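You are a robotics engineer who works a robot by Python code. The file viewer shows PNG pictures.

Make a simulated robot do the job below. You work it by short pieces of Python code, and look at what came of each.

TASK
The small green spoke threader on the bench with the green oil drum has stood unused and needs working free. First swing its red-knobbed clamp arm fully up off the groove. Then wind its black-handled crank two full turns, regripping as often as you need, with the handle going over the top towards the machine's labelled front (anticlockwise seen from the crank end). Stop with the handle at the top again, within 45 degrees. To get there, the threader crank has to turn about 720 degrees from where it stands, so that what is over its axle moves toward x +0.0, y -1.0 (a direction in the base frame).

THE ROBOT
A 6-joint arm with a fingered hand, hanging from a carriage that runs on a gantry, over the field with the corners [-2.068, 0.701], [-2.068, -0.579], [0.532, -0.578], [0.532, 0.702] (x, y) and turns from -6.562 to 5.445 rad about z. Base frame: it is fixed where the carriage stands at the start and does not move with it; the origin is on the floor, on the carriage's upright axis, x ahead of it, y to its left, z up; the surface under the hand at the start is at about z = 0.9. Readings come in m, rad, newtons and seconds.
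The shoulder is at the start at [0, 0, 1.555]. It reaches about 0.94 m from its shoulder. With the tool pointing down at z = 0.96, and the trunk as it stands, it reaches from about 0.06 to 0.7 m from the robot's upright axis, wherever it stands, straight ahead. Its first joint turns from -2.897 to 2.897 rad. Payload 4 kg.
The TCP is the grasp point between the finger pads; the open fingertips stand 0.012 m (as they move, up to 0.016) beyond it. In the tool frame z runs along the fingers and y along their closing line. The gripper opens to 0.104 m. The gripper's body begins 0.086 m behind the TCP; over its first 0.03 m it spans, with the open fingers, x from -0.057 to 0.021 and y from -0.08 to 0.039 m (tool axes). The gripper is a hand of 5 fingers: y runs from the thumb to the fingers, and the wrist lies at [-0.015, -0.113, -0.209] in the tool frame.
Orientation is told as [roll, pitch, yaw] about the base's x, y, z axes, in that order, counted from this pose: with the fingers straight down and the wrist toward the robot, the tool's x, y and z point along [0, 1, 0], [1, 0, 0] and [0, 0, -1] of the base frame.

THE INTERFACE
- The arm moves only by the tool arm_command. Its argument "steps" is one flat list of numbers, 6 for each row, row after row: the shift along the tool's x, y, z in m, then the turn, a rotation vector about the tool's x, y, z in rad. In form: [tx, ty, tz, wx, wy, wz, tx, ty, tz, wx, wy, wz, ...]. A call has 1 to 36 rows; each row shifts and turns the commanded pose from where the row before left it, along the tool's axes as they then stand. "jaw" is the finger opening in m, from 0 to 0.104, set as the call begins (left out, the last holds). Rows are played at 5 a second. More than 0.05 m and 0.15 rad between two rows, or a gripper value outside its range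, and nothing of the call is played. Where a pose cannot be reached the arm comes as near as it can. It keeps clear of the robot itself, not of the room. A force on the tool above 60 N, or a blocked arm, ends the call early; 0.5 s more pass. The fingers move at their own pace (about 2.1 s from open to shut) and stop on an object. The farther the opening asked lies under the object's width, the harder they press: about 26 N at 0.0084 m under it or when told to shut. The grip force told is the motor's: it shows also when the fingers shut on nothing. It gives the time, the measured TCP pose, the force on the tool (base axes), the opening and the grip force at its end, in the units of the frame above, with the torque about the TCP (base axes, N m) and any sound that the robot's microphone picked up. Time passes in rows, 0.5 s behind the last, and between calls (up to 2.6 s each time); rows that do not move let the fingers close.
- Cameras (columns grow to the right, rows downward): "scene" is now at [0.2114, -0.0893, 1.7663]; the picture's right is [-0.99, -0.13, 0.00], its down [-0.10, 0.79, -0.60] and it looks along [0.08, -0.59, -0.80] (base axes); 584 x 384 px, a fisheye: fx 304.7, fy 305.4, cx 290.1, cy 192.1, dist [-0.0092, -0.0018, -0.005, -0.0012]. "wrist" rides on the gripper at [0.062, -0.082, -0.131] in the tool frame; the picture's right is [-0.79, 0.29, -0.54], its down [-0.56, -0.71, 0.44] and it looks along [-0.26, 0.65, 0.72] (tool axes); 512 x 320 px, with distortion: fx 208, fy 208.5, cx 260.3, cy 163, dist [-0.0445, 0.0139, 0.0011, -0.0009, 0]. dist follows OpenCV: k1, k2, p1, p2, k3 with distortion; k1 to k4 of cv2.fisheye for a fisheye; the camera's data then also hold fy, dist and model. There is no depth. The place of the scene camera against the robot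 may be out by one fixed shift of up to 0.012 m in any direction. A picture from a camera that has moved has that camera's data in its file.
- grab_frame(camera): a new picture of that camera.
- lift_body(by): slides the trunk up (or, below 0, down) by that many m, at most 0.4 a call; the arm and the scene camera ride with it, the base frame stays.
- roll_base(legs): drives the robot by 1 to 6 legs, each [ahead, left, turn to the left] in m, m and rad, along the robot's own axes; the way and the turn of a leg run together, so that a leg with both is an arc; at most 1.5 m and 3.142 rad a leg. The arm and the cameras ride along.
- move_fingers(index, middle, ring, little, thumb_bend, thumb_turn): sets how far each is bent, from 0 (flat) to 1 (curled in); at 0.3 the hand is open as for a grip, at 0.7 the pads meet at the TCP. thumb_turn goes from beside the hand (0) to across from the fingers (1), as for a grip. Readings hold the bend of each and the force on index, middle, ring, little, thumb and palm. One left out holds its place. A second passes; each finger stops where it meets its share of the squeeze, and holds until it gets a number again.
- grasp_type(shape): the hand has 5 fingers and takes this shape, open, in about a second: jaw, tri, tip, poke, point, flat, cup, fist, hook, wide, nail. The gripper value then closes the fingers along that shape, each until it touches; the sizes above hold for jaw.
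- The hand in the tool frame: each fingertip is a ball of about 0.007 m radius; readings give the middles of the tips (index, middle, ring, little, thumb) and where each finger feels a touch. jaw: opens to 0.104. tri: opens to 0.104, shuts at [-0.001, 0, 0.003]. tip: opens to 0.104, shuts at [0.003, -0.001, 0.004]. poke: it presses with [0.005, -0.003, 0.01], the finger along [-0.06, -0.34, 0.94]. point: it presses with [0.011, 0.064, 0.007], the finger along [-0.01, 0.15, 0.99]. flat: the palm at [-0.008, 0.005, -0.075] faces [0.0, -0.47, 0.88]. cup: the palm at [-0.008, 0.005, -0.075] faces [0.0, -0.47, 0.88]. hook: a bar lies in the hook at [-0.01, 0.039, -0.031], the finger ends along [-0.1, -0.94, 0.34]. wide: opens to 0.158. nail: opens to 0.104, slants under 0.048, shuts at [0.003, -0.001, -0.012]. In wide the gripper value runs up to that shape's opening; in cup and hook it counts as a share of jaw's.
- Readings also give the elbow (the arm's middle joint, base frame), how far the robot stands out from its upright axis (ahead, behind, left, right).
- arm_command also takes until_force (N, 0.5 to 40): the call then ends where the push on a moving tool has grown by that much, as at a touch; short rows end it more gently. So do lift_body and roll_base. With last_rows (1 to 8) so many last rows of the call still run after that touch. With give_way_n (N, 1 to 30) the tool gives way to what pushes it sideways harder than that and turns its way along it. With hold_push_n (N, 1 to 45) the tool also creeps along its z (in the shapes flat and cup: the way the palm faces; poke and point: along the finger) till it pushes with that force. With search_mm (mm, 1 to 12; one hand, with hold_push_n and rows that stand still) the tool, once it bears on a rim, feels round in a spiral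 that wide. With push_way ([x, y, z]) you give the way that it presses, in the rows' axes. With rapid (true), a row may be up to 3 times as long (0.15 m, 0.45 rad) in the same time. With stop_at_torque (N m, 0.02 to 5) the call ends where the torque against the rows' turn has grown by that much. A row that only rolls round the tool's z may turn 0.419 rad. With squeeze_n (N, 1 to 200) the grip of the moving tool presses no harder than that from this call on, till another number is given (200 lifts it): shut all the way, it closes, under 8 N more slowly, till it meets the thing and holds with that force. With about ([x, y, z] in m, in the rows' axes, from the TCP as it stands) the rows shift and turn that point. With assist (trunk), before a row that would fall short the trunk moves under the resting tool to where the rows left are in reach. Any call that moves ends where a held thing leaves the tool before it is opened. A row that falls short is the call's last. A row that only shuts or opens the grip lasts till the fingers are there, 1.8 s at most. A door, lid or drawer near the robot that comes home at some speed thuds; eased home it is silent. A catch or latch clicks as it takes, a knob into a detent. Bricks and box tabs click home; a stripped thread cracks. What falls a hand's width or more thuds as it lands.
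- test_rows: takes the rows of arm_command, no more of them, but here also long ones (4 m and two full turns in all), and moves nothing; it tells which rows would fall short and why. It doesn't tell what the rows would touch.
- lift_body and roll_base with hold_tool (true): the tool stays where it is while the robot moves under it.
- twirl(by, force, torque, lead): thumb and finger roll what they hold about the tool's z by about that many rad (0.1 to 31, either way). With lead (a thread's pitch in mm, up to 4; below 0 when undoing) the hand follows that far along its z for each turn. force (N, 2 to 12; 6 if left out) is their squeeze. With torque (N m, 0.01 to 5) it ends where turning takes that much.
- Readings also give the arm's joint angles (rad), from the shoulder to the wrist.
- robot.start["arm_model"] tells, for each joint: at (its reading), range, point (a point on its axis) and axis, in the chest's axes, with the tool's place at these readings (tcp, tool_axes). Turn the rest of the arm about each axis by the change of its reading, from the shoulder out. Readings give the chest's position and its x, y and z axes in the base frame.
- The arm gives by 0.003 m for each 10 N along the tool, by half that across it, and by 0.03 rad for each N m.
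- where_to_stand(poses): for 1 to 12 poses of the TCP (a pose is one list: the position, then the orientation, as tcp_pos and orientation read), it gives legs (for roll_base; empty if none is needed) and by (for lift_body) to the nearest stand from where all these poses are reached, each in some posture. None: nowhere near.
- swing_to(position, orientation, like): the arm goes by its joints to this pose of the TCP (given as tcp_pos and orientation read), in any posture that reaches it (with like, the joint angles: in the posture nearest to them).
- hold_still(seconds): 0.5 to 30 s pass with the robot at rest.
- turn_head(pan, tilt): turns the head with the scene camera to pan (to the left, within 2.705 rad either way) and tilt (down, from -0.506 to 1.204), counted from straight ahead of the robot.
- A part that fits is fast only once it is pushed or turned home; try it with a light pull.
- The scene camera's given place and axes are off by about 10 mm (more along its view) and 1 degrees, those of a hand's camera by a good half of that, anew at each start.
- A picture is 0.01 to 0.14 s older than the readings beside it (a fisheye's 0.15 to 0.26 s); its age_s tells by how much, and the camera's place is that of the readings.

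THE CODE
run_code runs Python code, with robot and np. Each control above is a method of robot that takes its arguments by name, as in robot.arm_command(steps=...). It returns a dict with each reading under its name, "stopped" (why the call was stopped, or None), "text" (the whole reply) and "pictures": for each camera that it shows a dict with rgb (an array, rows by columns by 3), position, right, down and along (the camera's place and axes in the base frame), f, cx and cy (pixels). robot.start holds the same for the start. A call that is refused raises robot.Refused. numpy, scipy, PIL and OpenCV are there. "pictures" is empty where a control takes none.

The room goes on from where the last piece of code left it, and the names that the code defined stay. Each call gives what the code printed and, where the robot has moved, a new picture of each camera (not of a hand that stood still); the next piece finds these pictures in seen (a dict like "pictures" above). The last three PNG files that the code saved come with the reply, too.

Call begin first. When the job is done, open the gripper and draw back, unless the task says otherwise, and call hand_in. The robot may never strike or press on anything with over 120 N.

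Request:
begin()

```text
The code runs in /workdir/runs/start0.
time: 0.0
tcp_pos: [0.3054, -0.5898, 1.2215]
orientation: [0.001, -0.001, 0.001]
wrist_force: [-0.3, 0.4, 0.6]
wrist_torque: [0.01, -0.02, 0.04]
opening: 0.1037
gripper_force: 0.1
shape: jaw
bend: [0.3, 0.3, 0.3, 0.3, 0.3, 0.98]
finger forces: [0.1, 0.1, 0.1, 0.0, 0.1, 0.1]
fingertips: [[0.0114, 0.0575, 0.0025], [-0.0101, 0.0594, 0.0034], [-0.0311, 0.0592, 0.0005], [-0.055, 0.0553, -0.0181], [0.0004, -0.0587, 0.0014]]
joint angles: [1.386, 1.251, 0.0, 0.298, -1.358, -0.922, -0.033]
elbow: [0.0689, -0.3625, 1.4721]
trunk travel left (down, up): [-0.505, 0.093]
robot x, y, heading: [-0.0003, -0.0013, -0.003]
stands out: [0.381, 0.094, 0.094, 0.653]
chest position: [0.0008, -0.0, 1.5544]
chest axes: [[1.0, 0.0, 0.0], [0.0, 1.0, 0.0], [0.0, 0.0, 1.0]]
head pan, tilt: [-1.443, 0.93]
at 0 s; pictures: scene, wrist
```

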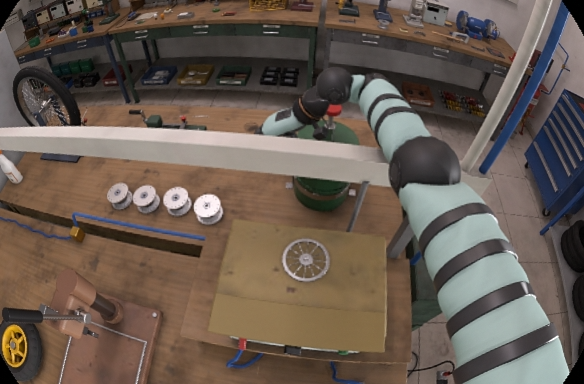

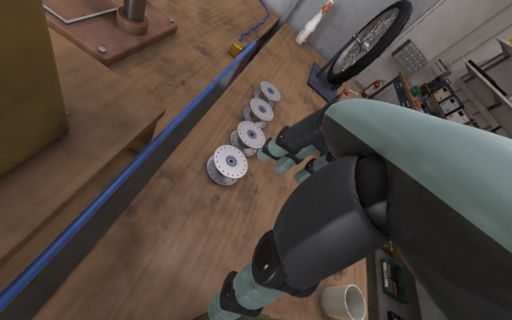

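```python
import json, os
from PIL import Image
s=robot.start
for k,v in s.items():
    if k!='pictures': print(k, v if k!='text' else '')
for c,p in s['pictures'].items():
    print(c,{k:v for k,v in p.items() if k!='rgb'})
def save(p,name,scale=2,crop=None):
    im=Image.fromarray(p['rgb'] if isinstance(p,dict) else p)
    if crop: im=im.crop(crop)
    im=im.resize((int(im.width*scale),int(im.height*scale)),Image.LANCZOS)
    im.save(name)
save(s['pictures']['scene'],'a.png',2.5)
save(s['pictures']['wrist'],'b.png',2.5)
```

```text
stopped None
text 
time 0.0
tcp_pos [0.3054, -0.5898, 1.2215]
orientation [0.001, -0.001, 0.001]
wrist_force [-0.3, 0.4, 0.6]
wrist_torque [0.01, -0.02, 0.04]
opening 0.1037
gripper_force 0.1
shape jaw
bend [0.3, 0.3, 0.3, 0.3, 0.3, 0.98]
finger forces [0.1, 0.1, 0.1, 0.0, 0.1, 0.1]
fingertips [[0.0114, 0.0575, 0.0025], [-0.0101, 0.0594, 0.0034], [-0.0311, 0.0592, 0.0005], [-0.055, 0.0553, -0.0181], [0.0004, -0.0587, 0.0014]]
joint angles [1.386, 1.251, 0.0, 0.298, -1.358, -0.922, -0.033]
elbow [0.0689, -0.3625, 1.4721]
trunk travel left (down, up) [-0.505, 0.093]
robot x, y, heading [-0.0003, -0.0013, -0.003]
stands out [0.381, 0.094, 0.094, 0.653]
chest position [0.0008, -0.0, 1.5544]
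chest axes [[1.0, 0.0, 0.0], [0.0, 1.0, 0.0], [0.0, 0.0, 1.0]]
head pan, tilt [-1.443, 0.93]
arm_model {'at': [1.38527, 1.25227, 0.0, 0.29793, -1.35822, -0.92118, -0.03368], 'range': [[-2.86234, 2.86234], [-1.15192, 2.16421], [0.0, 0.0], [0.03491, 2.56563], [-1.46608, 1.46608], [-2.00713, 2.00713], [-3.00197, 3.00197]], 'point': [[0.0, 0.0, 0.1028], [0.0, 0.0, 0.0], [0.0198, -0.1053, -0.0353], [0.068, -0.3624, -0.0821], [0.1132, -0.6033, -0.1246], [0.1914, -0.6054, -0.125], [0.2335, -0.6054, -0.1809]], 'axis': [[0.0, 0.0, -1.0], [-0.9828, -0.1845, 0.0], [0.0, 0.0, 0.0], [-0.9828, -0.1845, 0.0], [-0.0038, 0.0202, -0.9998], [-0.027, -0.9994, -0.0201], [0.6017, -0.0002, -0.7987]], 'slides': [False, False, False, False, False, False, False], 'tcp': [0.3048, -0.5905, -0.3342], 'tool_axes': [[0.0001, 1.0, -0.0002], [1.0, -0.0001, -0.0002], [-0.0002, -0.0002, -1.0]]}
scene {'position': array([ 0.2114, -0.0893,  1.7663]), 'right': array([-0.992 , -0.1262,  0.    ]), 'down': array([-0.1012,  0.7949, -0.5982]), 'along': array([ 0.0755, -0.5934, -0.8013]), 'f': 304.7, 'cx': 290.1, 'cy': 192.1, 'fy': 305.4, 'dist': array([-0.0092, -0.0018, -0.005 , -0.0012]), 'model': 'fisheye', 'age_s': 0.186}
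wrist {'position': array([ 0.2219, -0.5285,  1.3508]), 'right': array([ 0.2894, -0.7887,  0.5424]), 'down': array([-0.7064, -0.5584, -0.435 ]), 'along': array([ 0.6459, -0.2573, -0.7188]), 'f': 208.0, 'cx': 260.3, 'cy': 163.0, 'fy': 208.5, 'dist': array([-0.0445,  0.0139,  0.0011, -0.0009,  0.    ]), 'model': 'radial', 'age_s': 0.12}
at 0 s; pictures: a.png, b.png
```

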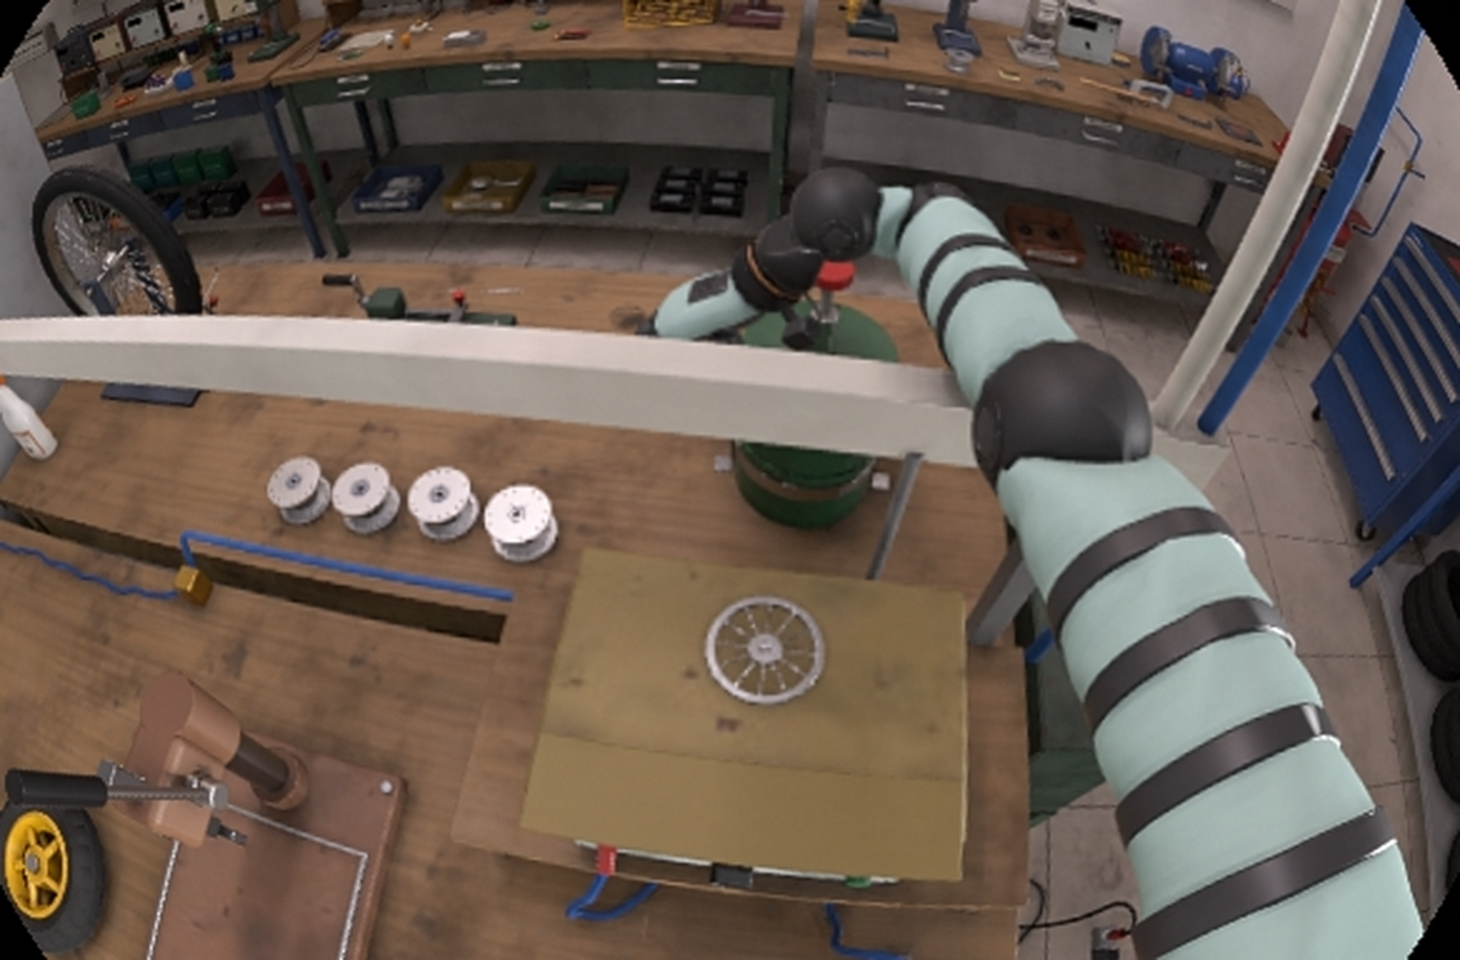

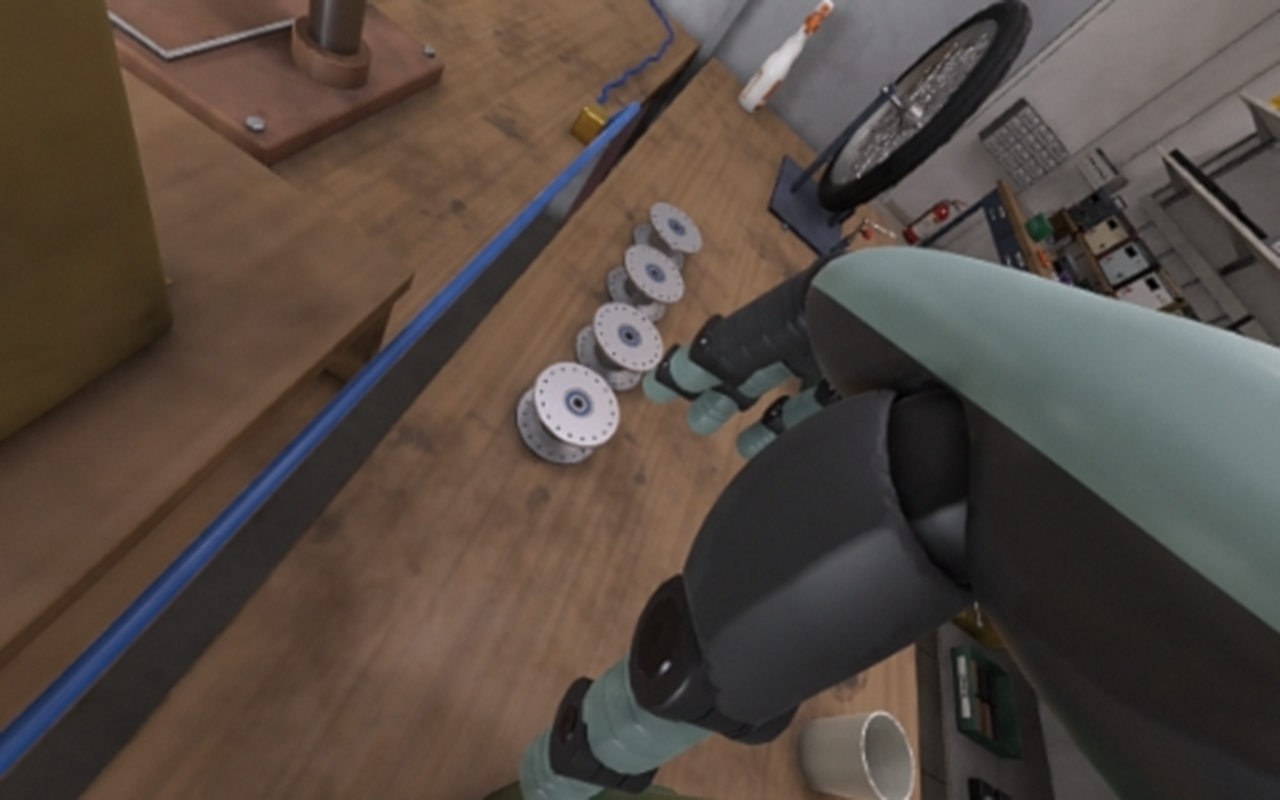

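```python
import cv2
from scipy.spatial.transform import Rotation as Rot
def ray(p,u,v):
    K=np.array([[p['f'],0,p['cx']],[0,p.get('fy',p['f']),p['cy']],[0,0,1.]])
    pt=np.array([[[u,v]]],float)
    if p.get('model')=='fisheye':
        x,y=cv2.fisheye.undistortPoints(pt,K,np.array(p['dist'],float))[0,0]
    else:
        x,y=cv2.undistortPointsIter(pt,K,np.array(p['dist'],float),None,None,(3,100,1e-9))[0,0]
    d=np.array(p['right'])*x+np.array(p['down'])*y+np.array(p['along'])
    return np.array(p['position']),d/np.linalg.norm(d)
def proj(p,X):
    X=np.atleast_2d(np.array(X,float))
    R=np.array([p['right'],p['down'],p['along']])
    Xc=(X-p['position'])@R.T
    K=np.array([[p['f'],0,p['cx']],[0,p.get('fy',p['f']),p['cy']],[0,0,1.]])
    if p.get('model')=='fisheye':
        r=np.hypot(Xc[:,0],Xc[:,1]); th=np.arctan2(r,Xc[:,2]); k=p['dist']
        td=th*(1+k[0]*th**2+k[1]*th**4+k[2]*th**6+k[3]*th**8)
        return np.stack([K[0,0]*td*Xc[:,0]/r+K[0,2],K[1,1]*td*Xc[:,1]/r+K[1,2]],1)
    return cv2.projectPoints(Xc,np.zeros(3),np.zeros(3),K,np.array(p['dist'],float))[0][:,0]
def onz(p,u,v,z):
    o,d=ray(p,u,v); return o+d*(z-o[2])/d[2]
def tri(obs):
    A=np.zeros((3,3));b=np.zeros(3);rs=[]
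    for p,u,v in obs:
        o,d=ray(p,u,v);M=np.eye(3)-np.outer(d,d);A+=M;b+=M@o;rs.append((o,M))
    X=np.linalg.solve(A,b)
    return X,[round(float(np.linalg.norm(M@(X-o))),4) for o,M in rs]
np.set_printoptions(precision=4,suppress=True)
S0=s['pictures']['scene'];W0=s['pictures']['wrist']
for n,(u,v) in dict(knob=(459,296),handle=(337,280),body=(385,300),hub=(518,513),drum=(800,500)).items():
    print(n,onz(S0,u/2.5,v/2.5,0.9),onz(S0,u/2.5,v/2.5,0.95))
print(tri([(S0,518/2.5,513/2.5),(W0,577/2.5,402/2.5)]))
print(tri([(S0,439/2.5,494/2.5),(W0,629/2.5,335/2.5)]))
print(tri([(S0,293/2.5,482/2.5),(W0,676/2.5,227/2.5)]))
pics={}
for i,(pan,tilt) in enumerate([(-0.7,0.6),(-2.3,0.6),(0.6,0.6)]):
    robot.turn_head(pan=pan,tilt=tilt)
    r=robot.grab_frame(camera='scene'); pics[i]=r['pictures']['scene']
    print({k:v for k,v in pics[i].items() if k in('position','along')})
    save(pics[i],f'h{i}.png',2)
```

```text
knob [ 0.8424 -1.0944  0.9   ] [ 0.806  -1.0364  0.95  ]
handle [ 1.152  -1.1397  0.9   ] [ 1.0977 -1.0791  0.95  ]
body [ 1.0001 -1.0781  0.9   ] [ 0.9546 -1.021   0.95  ]
hub [ 0.5758 -0.6369  0.9   ] [ 0.5548 -0.6053  0.95  ]
drum [ 0.1851 -0.7099  0.9   ] [ 0.1866 -0.6741  0.95  ]
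(array([ 0.5533, -0.6071,  0.9351]), [0.0088, 0.0088])
(array([ 0.683 , -0.6246,  0.9309]), [0.008, 0.008])
(array([ 0.946 , -0.6143,  0.9266]), [0.0084, 0.0084])
{'position': array([ 0.2847, -0.0713,  1.7996]), 'along': array([ 0.6306, -0.5313, -0.5657])}
{'position': array([ 0.1261, -0.0824,  1.7996]), 'along': array([-0.5506, -0.6139, -0.5657])}
{'position': array([0.2914, 0.0624, 1.7996]), 'along': array([ 0.6811,  0.465 , -0.5656])}
at 6 s; pictures: scene, wrist, h0.png, h1.png, h2.png
```

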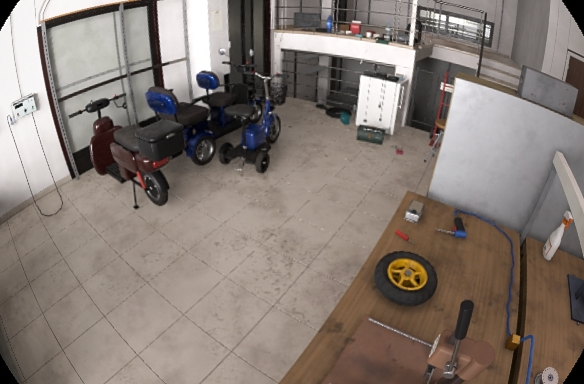

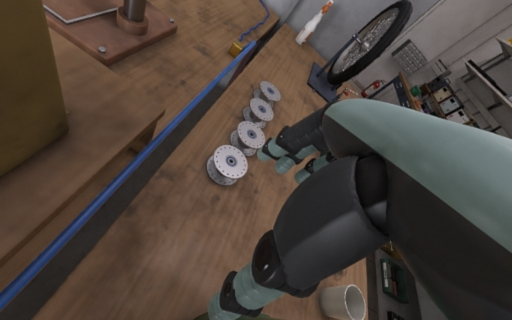

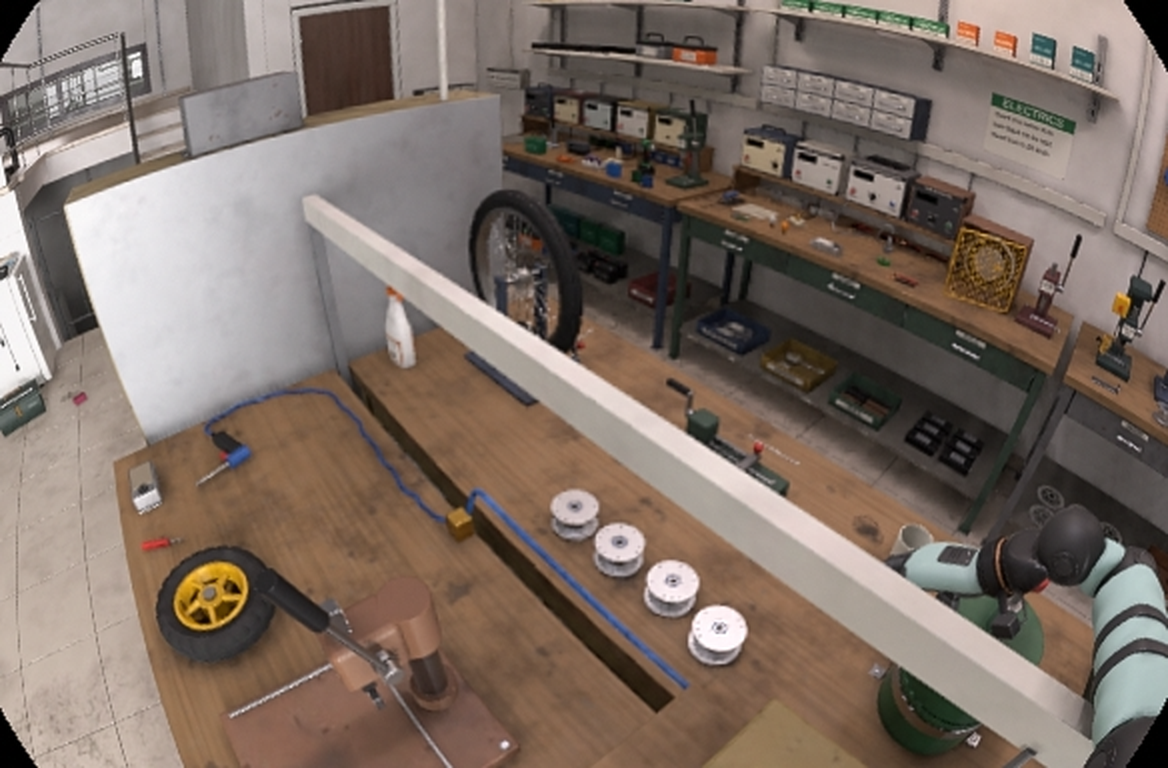

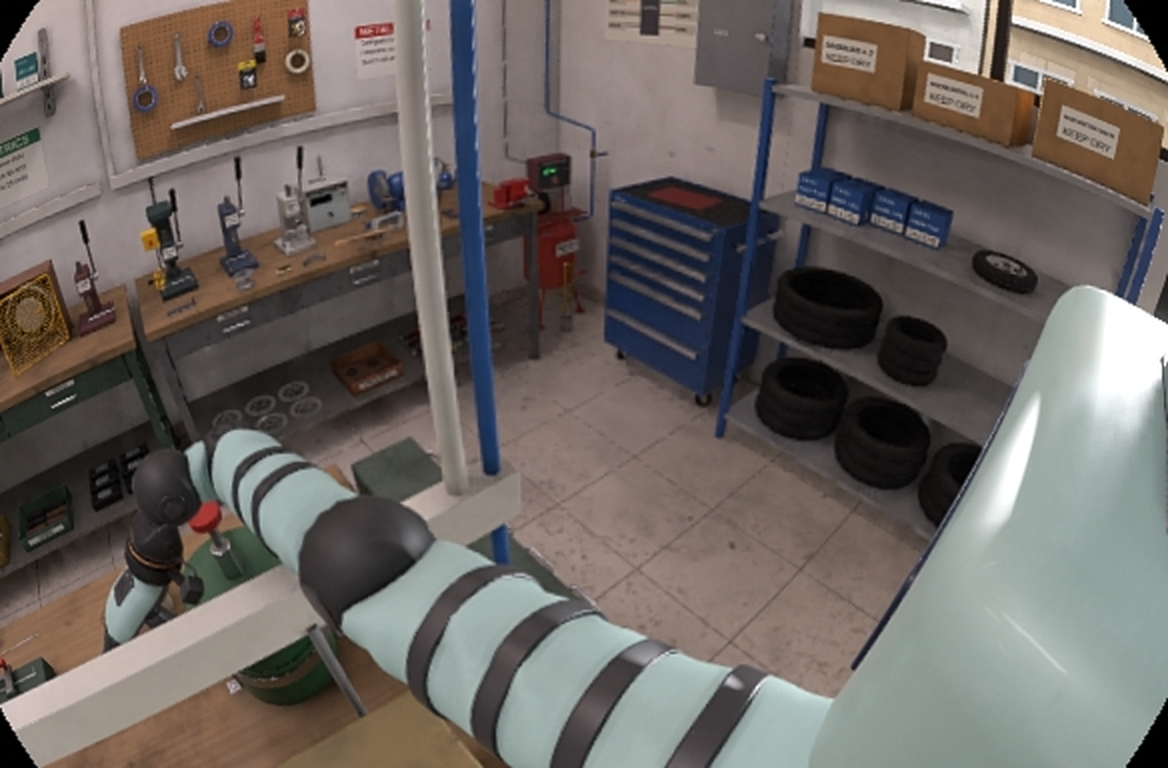

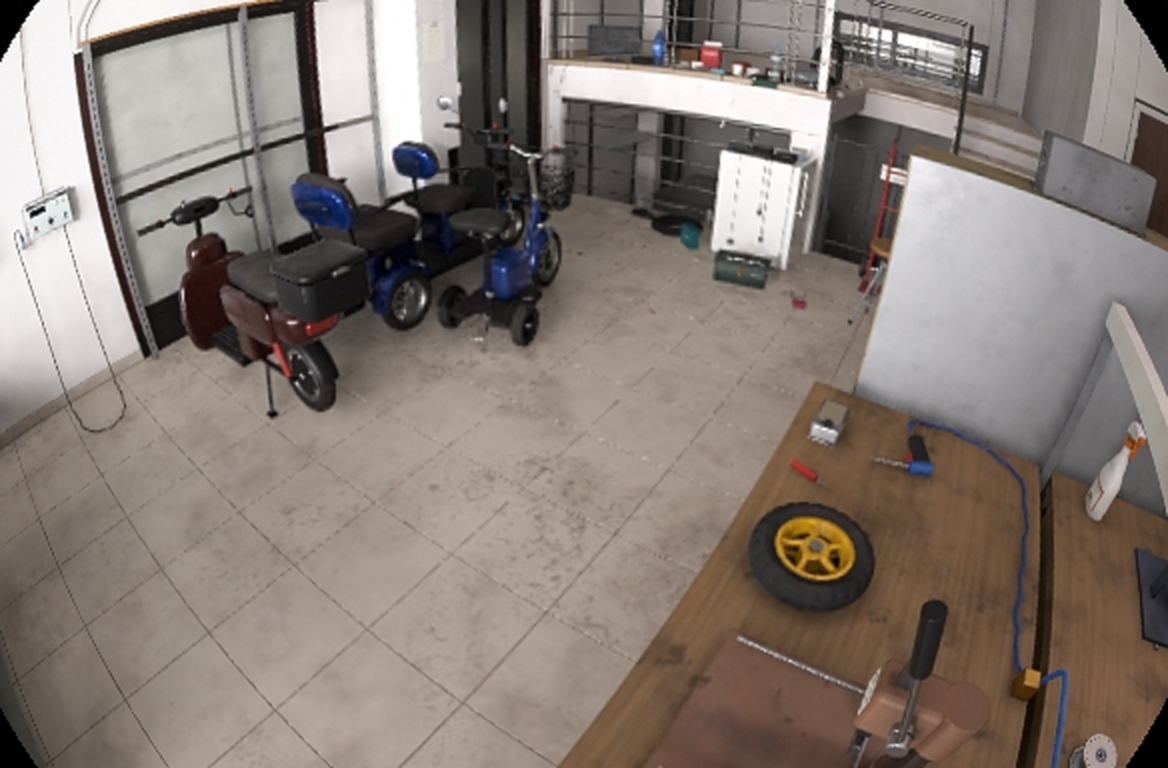

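```python
def show(r,keys=('time','tcp_pos','orientation','wrist_force','wrist_torque','opening','gripper_force','joint angles','elbow','robot x, y, heading','chest position','trunk travel left (down, up)','stopped')):
    for k in keys:
        if k in r: print(k,':',r[k])
def grab(c): return robot.grab_frame(camera=c)['pictures'][c]
robot.turn_head(pan=-1.443,tilt=0.93)
A1=grab('scene')
r=robot.lift_body(by=0.088); print(r['text'])
A2=grab('scene'); W2=grab('wrist')
robot.turn_head(pan=-0.7,tilt=0.6)
A3=grab('scene')
save(A2,'a.png',2.5); save(A3,'b.png',2)
```

```text
time: 10.6
tcp_pos: [0.3043, -0.5908, 1.3082]
orientation: [0.001, -0.001, 0.001]
wrist_force: [0.4, 1.0, 1.4]
wrist_torque: [-0.02, 0.01, 0.0]
opening: 0.1037
gripper_force: 0.2
shape: jaw
bend: [0.3, 0.3, 0.3, 0.3, 0.3, 0.98]
finger forces: [0.0, 0.0, 0.0, 0.0, 0.0, 0.0]
fingertips: [[0.0114, 0.0575, 0.0025], [-0.0101, 0.0594, 0.0034], [-0.0311, 0.0592, 0.0005], [-0.055, 0.0553, -0.0181], [0.0004, -0.0587, 0.0014]]
joint angles: [1.386, 1.255, 0.0, 0.3, -1.365, -0.922, -0.024]
elbow: [0.0672, -0.363, 1.5599]
trunk travel left (down, up): [-0.593, 0.005]
robot x, y, heading: [-0.0003, -0.0013, -0.003]
stands out: [0.381, 0.094, 0.094, 0.653]
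chest position: [0.0, 0.0001, 1.6395]
chest axes: [[1.0, 0.0, 0.0], [0.0, 1.0, -0.0001], [0.0, 0.0001, 1.0]]
head pan, tilt: [-1.443, 0.929]
at 12 s; pictures: scene, wrist, a.png, b.png
```

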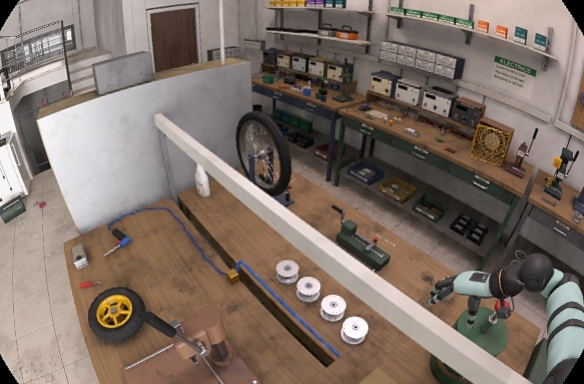

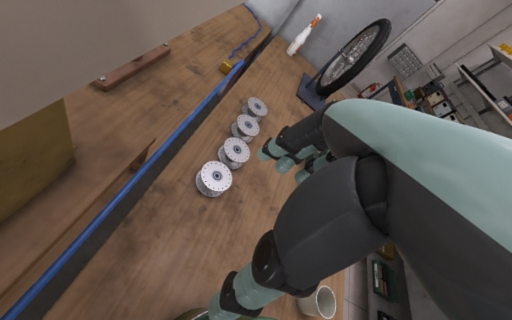

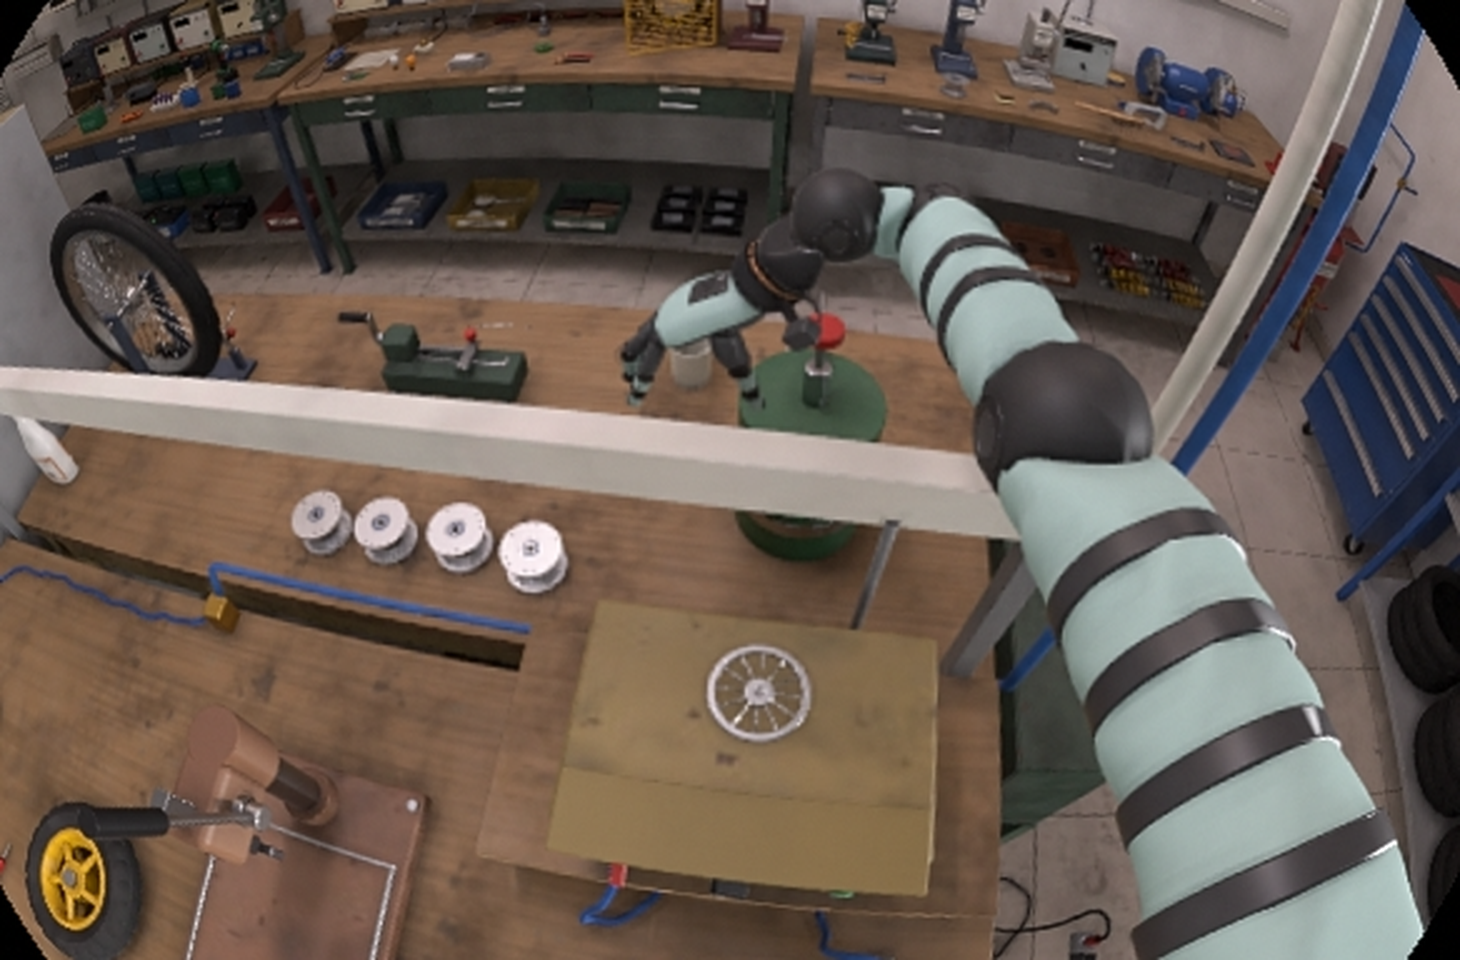

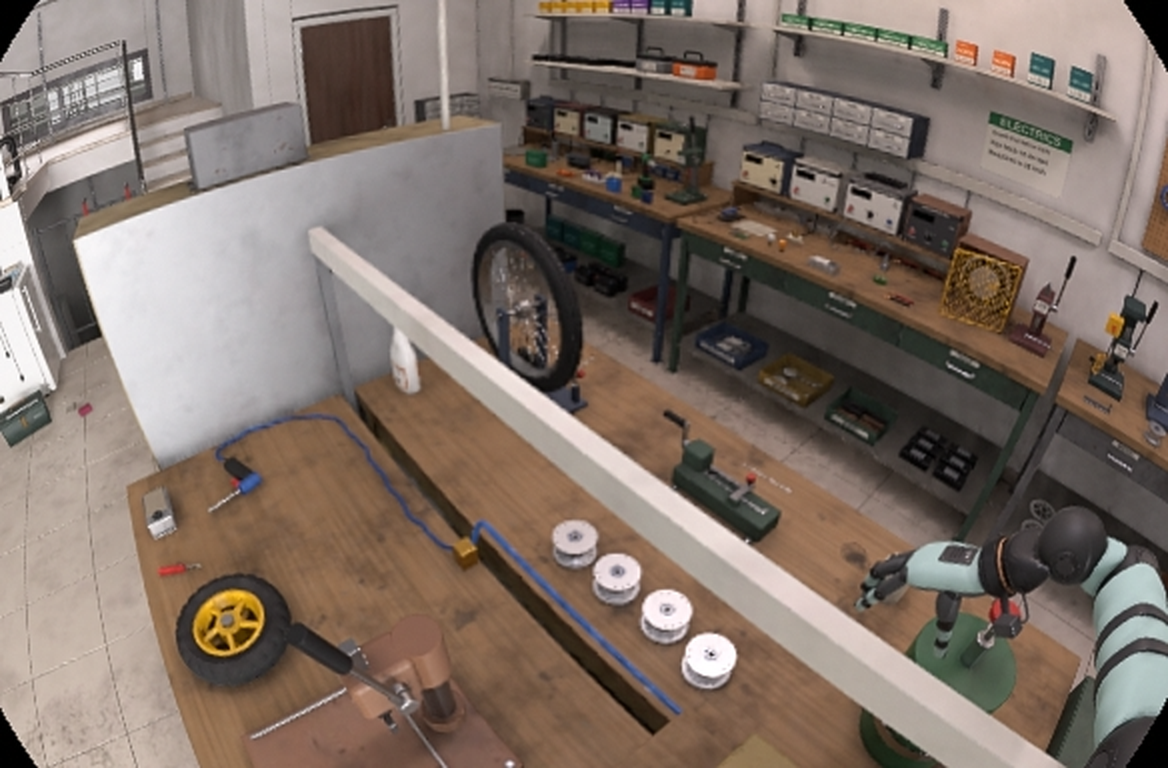

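```python
def line_x(obs):
    A=[];b=[]
    for p,u,v in obs:
        o,d=ray(p,u,v); n=np.array([-d[2],d[1]]); n/=np.linalg.norm(n); A.append(n); b.append(n@o[1:])
    return np.linalg.lstsq(np.array(A),np.array(b),rcond=None)[0]
for u in (240,280):
  for p in (S0,A2):
    print(u,[ (v,int(p['rgb'][v,u].mean())) for v in range(128,212,2)])
print(line_x([(S0,280,341/2.5),(A2,280,424/2.5)]))
print(line_x([(S0,280,432/2.5),(A2,280,503/2.5)]))
print('wrist')
print(ray(W2,0,128),ray(W2,243,3))
print('pump',tri([(S0,835/2.5,275/2.5),(A2,827/2.5,326/2.5)]))
print('beam end',tri([(pics[0],310/2,198/2),(A3,315/2,231/2),(pics[2],1113/2,303/2)]))
print('wheel top',tri([(pics[0],510/2,192/2),(A3,510/2,225/2)]))
print('knob',tri([(pics[0],759/2,447/2),(A3,751/2,479/2),(S0,459/2.5,296/2.5),(A2,470/2.5,334/2.5)]))
print('handle',tri([(pics[0],677/2,387/2),(A3,674/2,418/2),(S0,337/2.5,280/2.5),(A2,353/2.5,317/2.5)]))
print('press lever',tri([(pics[0],265/2,580/2),(A3,297/2,632/2),(pics[2],935/2,607/2),(S0,12/2.5,788/2.5),(A2,85/2.5,820/2.5)]))
```

```text
240 [(128, 115), (130, 116), (132, 113), (134, 200), (136, 198), (138, 198), (140, 196), (142, 196), (144, 193), (146, 190), (148, 157), (150, 153), (152, 153), (154, 153), (156, 152), (158, 154), (160, 153), (162, 152), (164, 152), (166, 153), (168, 154), (170, 124), (172, 107), (174, 107), (176, 106), (178, 110), (180, 105), (182, 105), (184, 100), (186, 98), (188, 98), (190, 100), (192, 96), (194, 105), (196, 99), (198, 102), (200, 91), (202, 93), (204, 89), (206, 87), (208, 100), (210, 94)]
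240 [(128, 111), (130, 106), (132, 113), (134, 114), (136, 118), (138, 114), (140, 119), (142, 117), (144, 118), (146, 115), (148, 112), (150, 119), (152, 119), (154, 112), (156, 106), (158, 107), (160, 111), (162, 112), (164, 123), (166, 195), (168, 200), (170, 200), (172, 199), (174, 198), (176, 200), (178, 189), (180, 157), (182, 160), (184, 161), (186, 160), (188, 160), (190, 160), (192, 155), (194, 157), (196, 157), (198, 100), (200, 100), (202, 101), (204, 91), (206, 92), (208, 102), (210, 99)]
280 [(128, 139), (130, 126), (132, 117), (134, 70), (136, 107), (138, 196), (140, 191), (142, 192), (144, 191), (146, 192), (148, 193), (150, 190), (152, 159), (154, 152), (156, 151), (158, 153), (160, 153), (162, 153), (164, 153), (166, 154), (168, 153), (170, 154), (172, 156), (174, 116), (176, 90), (178, 92), (180, 97), (182, 98), (184, 103), (186, 106), (188, 104), (190, 98), (192, 98), (194, 96), (196, 97), (198, 101), (200, 97), (202, 101), (204, 95), (206, 96), (208, 99), (210, 97)]
280 [(128, 155), (130, 146), (132, 140), (134, 97), (136, 87), (138, 106), (140, 117), (142, 113), (144, 99), (146, 99), (148, 100), (150, 96), (152, 91), (154, 80), (156, 81), (158, 92), (160, 93), (162, 83), (164, 85), (166, 82), (168, 102), (170, 184), (172, 191), (174, 191), (176, 189), (178, 191), (180, 193), (182, 191), (184, 170), (186, 160), (188, 161), (190, 162), (192, 161), (194, 161), (196, 162), (198, 161), (200, 164), (202, 117), (204, 97), (206, 99), (208, 97), (210, 101)]
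[-0.4632  1.4153]
[-0.427   1.3632]
wrist
(array([ 0.2222, -0.5293,  1.4377]), array([ 0.2419,  0.5236, -0.8169])) (array([ 0.2222, -0.5293,  1.4377]), array([ 0.9237,  0.194 , -0.3305]))
pump (array([ 0.1726, -0.852 ,  1.1848]), [0.0016, 0.0016])
beam end (array([ 1.8904, -0.4761,  1.3678]), [0.0127, 0.0045, 0.0167])
wheel top (array([ 1.5023, -0.8691,  1.3765]), [0.0029, 0.0029])
knob (array([ 0.7346, -0.9139,  1.049 ]), [0.0068, 0.0075, 0.0059, 0.0089])
handle (array([ 0.9574, -0.9142,  1.0768]), [0.01, 0.0076, 0.0076, 0.0099])
press lever (array([ 0.6677, -0.0472,  1.4115]), [0.0024, 0.0021, 0.0088, 0.0023, 0.0072])
at 12 s; pictures: none, as the robot has not moved
```

```python
robot.turn_head(pan=-1.1,tilt=0.95)
r=robot.roll_base(legs=[[0.25,-0.08,0],[0.1,-0.22,0]]); show(r)
B1=grab('scene'); BW1=grab('wrist')
save(B1,'a.png',2.5)
```

```text
time : 16.7
tcp_pos : [0.6563, -0.8884, 1.3082]
orientation : [0.001, 0.001, -0.005]
wrist_force : [0.3, 1.2, -0.1]
wrist_torque : [0.03, -0.01, 0.0]
opening : 0.1038
gripper_force : 0.0
joint angles : [1.386, 1.255, 0.0, 0.302, -1.367, -0.923, -0.023]
elbow : [0.4196, -0.6572, 1.5613]
robot x, y, heading : [0.3541, -0.2942, -0.004]
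chest position : [0.3537, -0.2962, 1.6404]
trunk travel left (down, up) : [-0.59, 0.008]
stopped : None
at 17 s; pictures: scene, wrist, a.png
```

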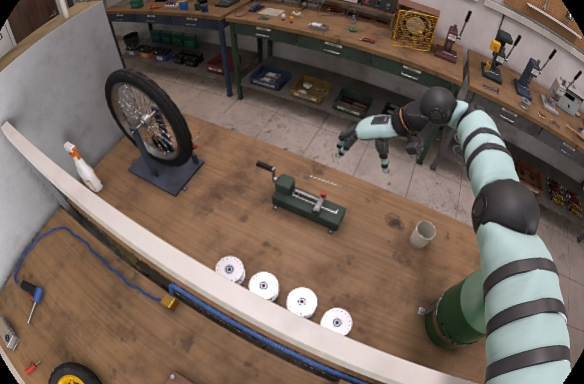

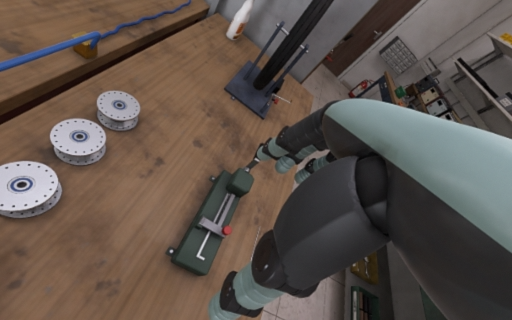

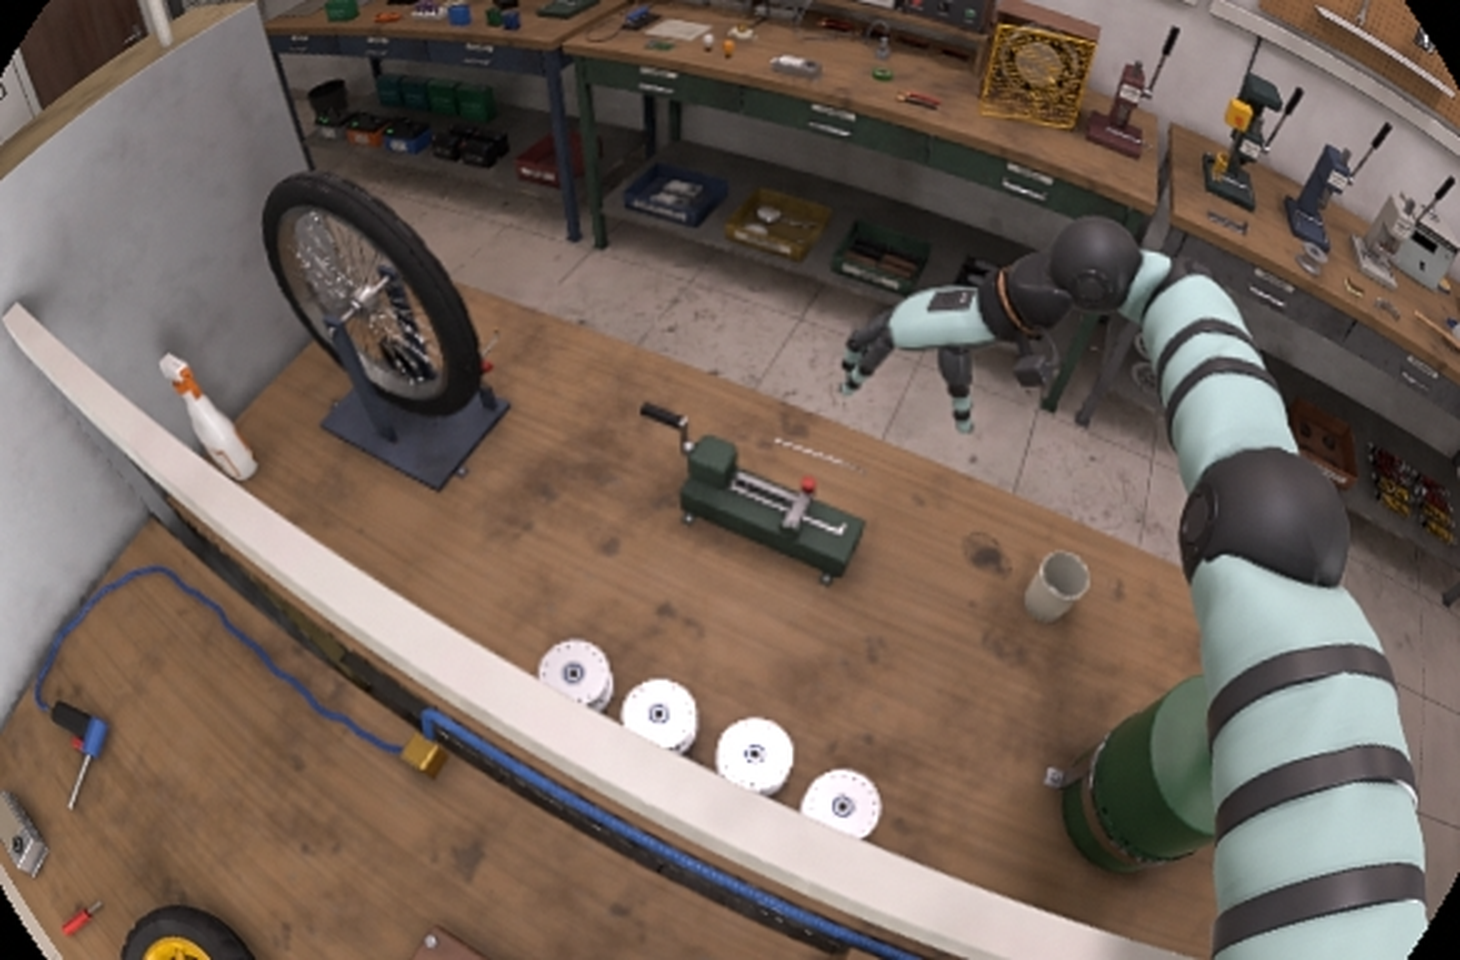

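```python
r=robot.roll_base(legs=[[0.165,-0.272,0]]); show(r)
robot.turn_head(pan=-1.1,tilt=1.15)
B2=grab('scene'); BW2=grab('wrist')
save(B2,'a.png',2.5)
save(BW1,'b.png',6,(150,130,290,290))
save(B1,'c.png',8,(245,145,365,245))
```

```text
time : 18.9
tcp_pos : [0.8203, -1.1544, 1.3104]
orientation : [0.001, 0.001, -0.005]
wrist_force : [0.1, 0.5, 0.2]
wrist_torque : [-0.01, -0.02, 0.01]
opening : 0.1038
gripper_force : 0.0
joint angles : [1.386, 1.255, 0.0, 0.302, -1.367, -0.923, -0.023]
elbow : [0.5853, -0.9244, 1.5556]
robot x, y, heading : [0.518, -0.5612, -0.003]
chest position : [0.5184, -0.5638, 1.6411]
trunk travel left (down, up) : [-0.59, 0.008]
stopped : None
at 20 s; pictures: scene, wrist, a.png, b.png, c.png
```

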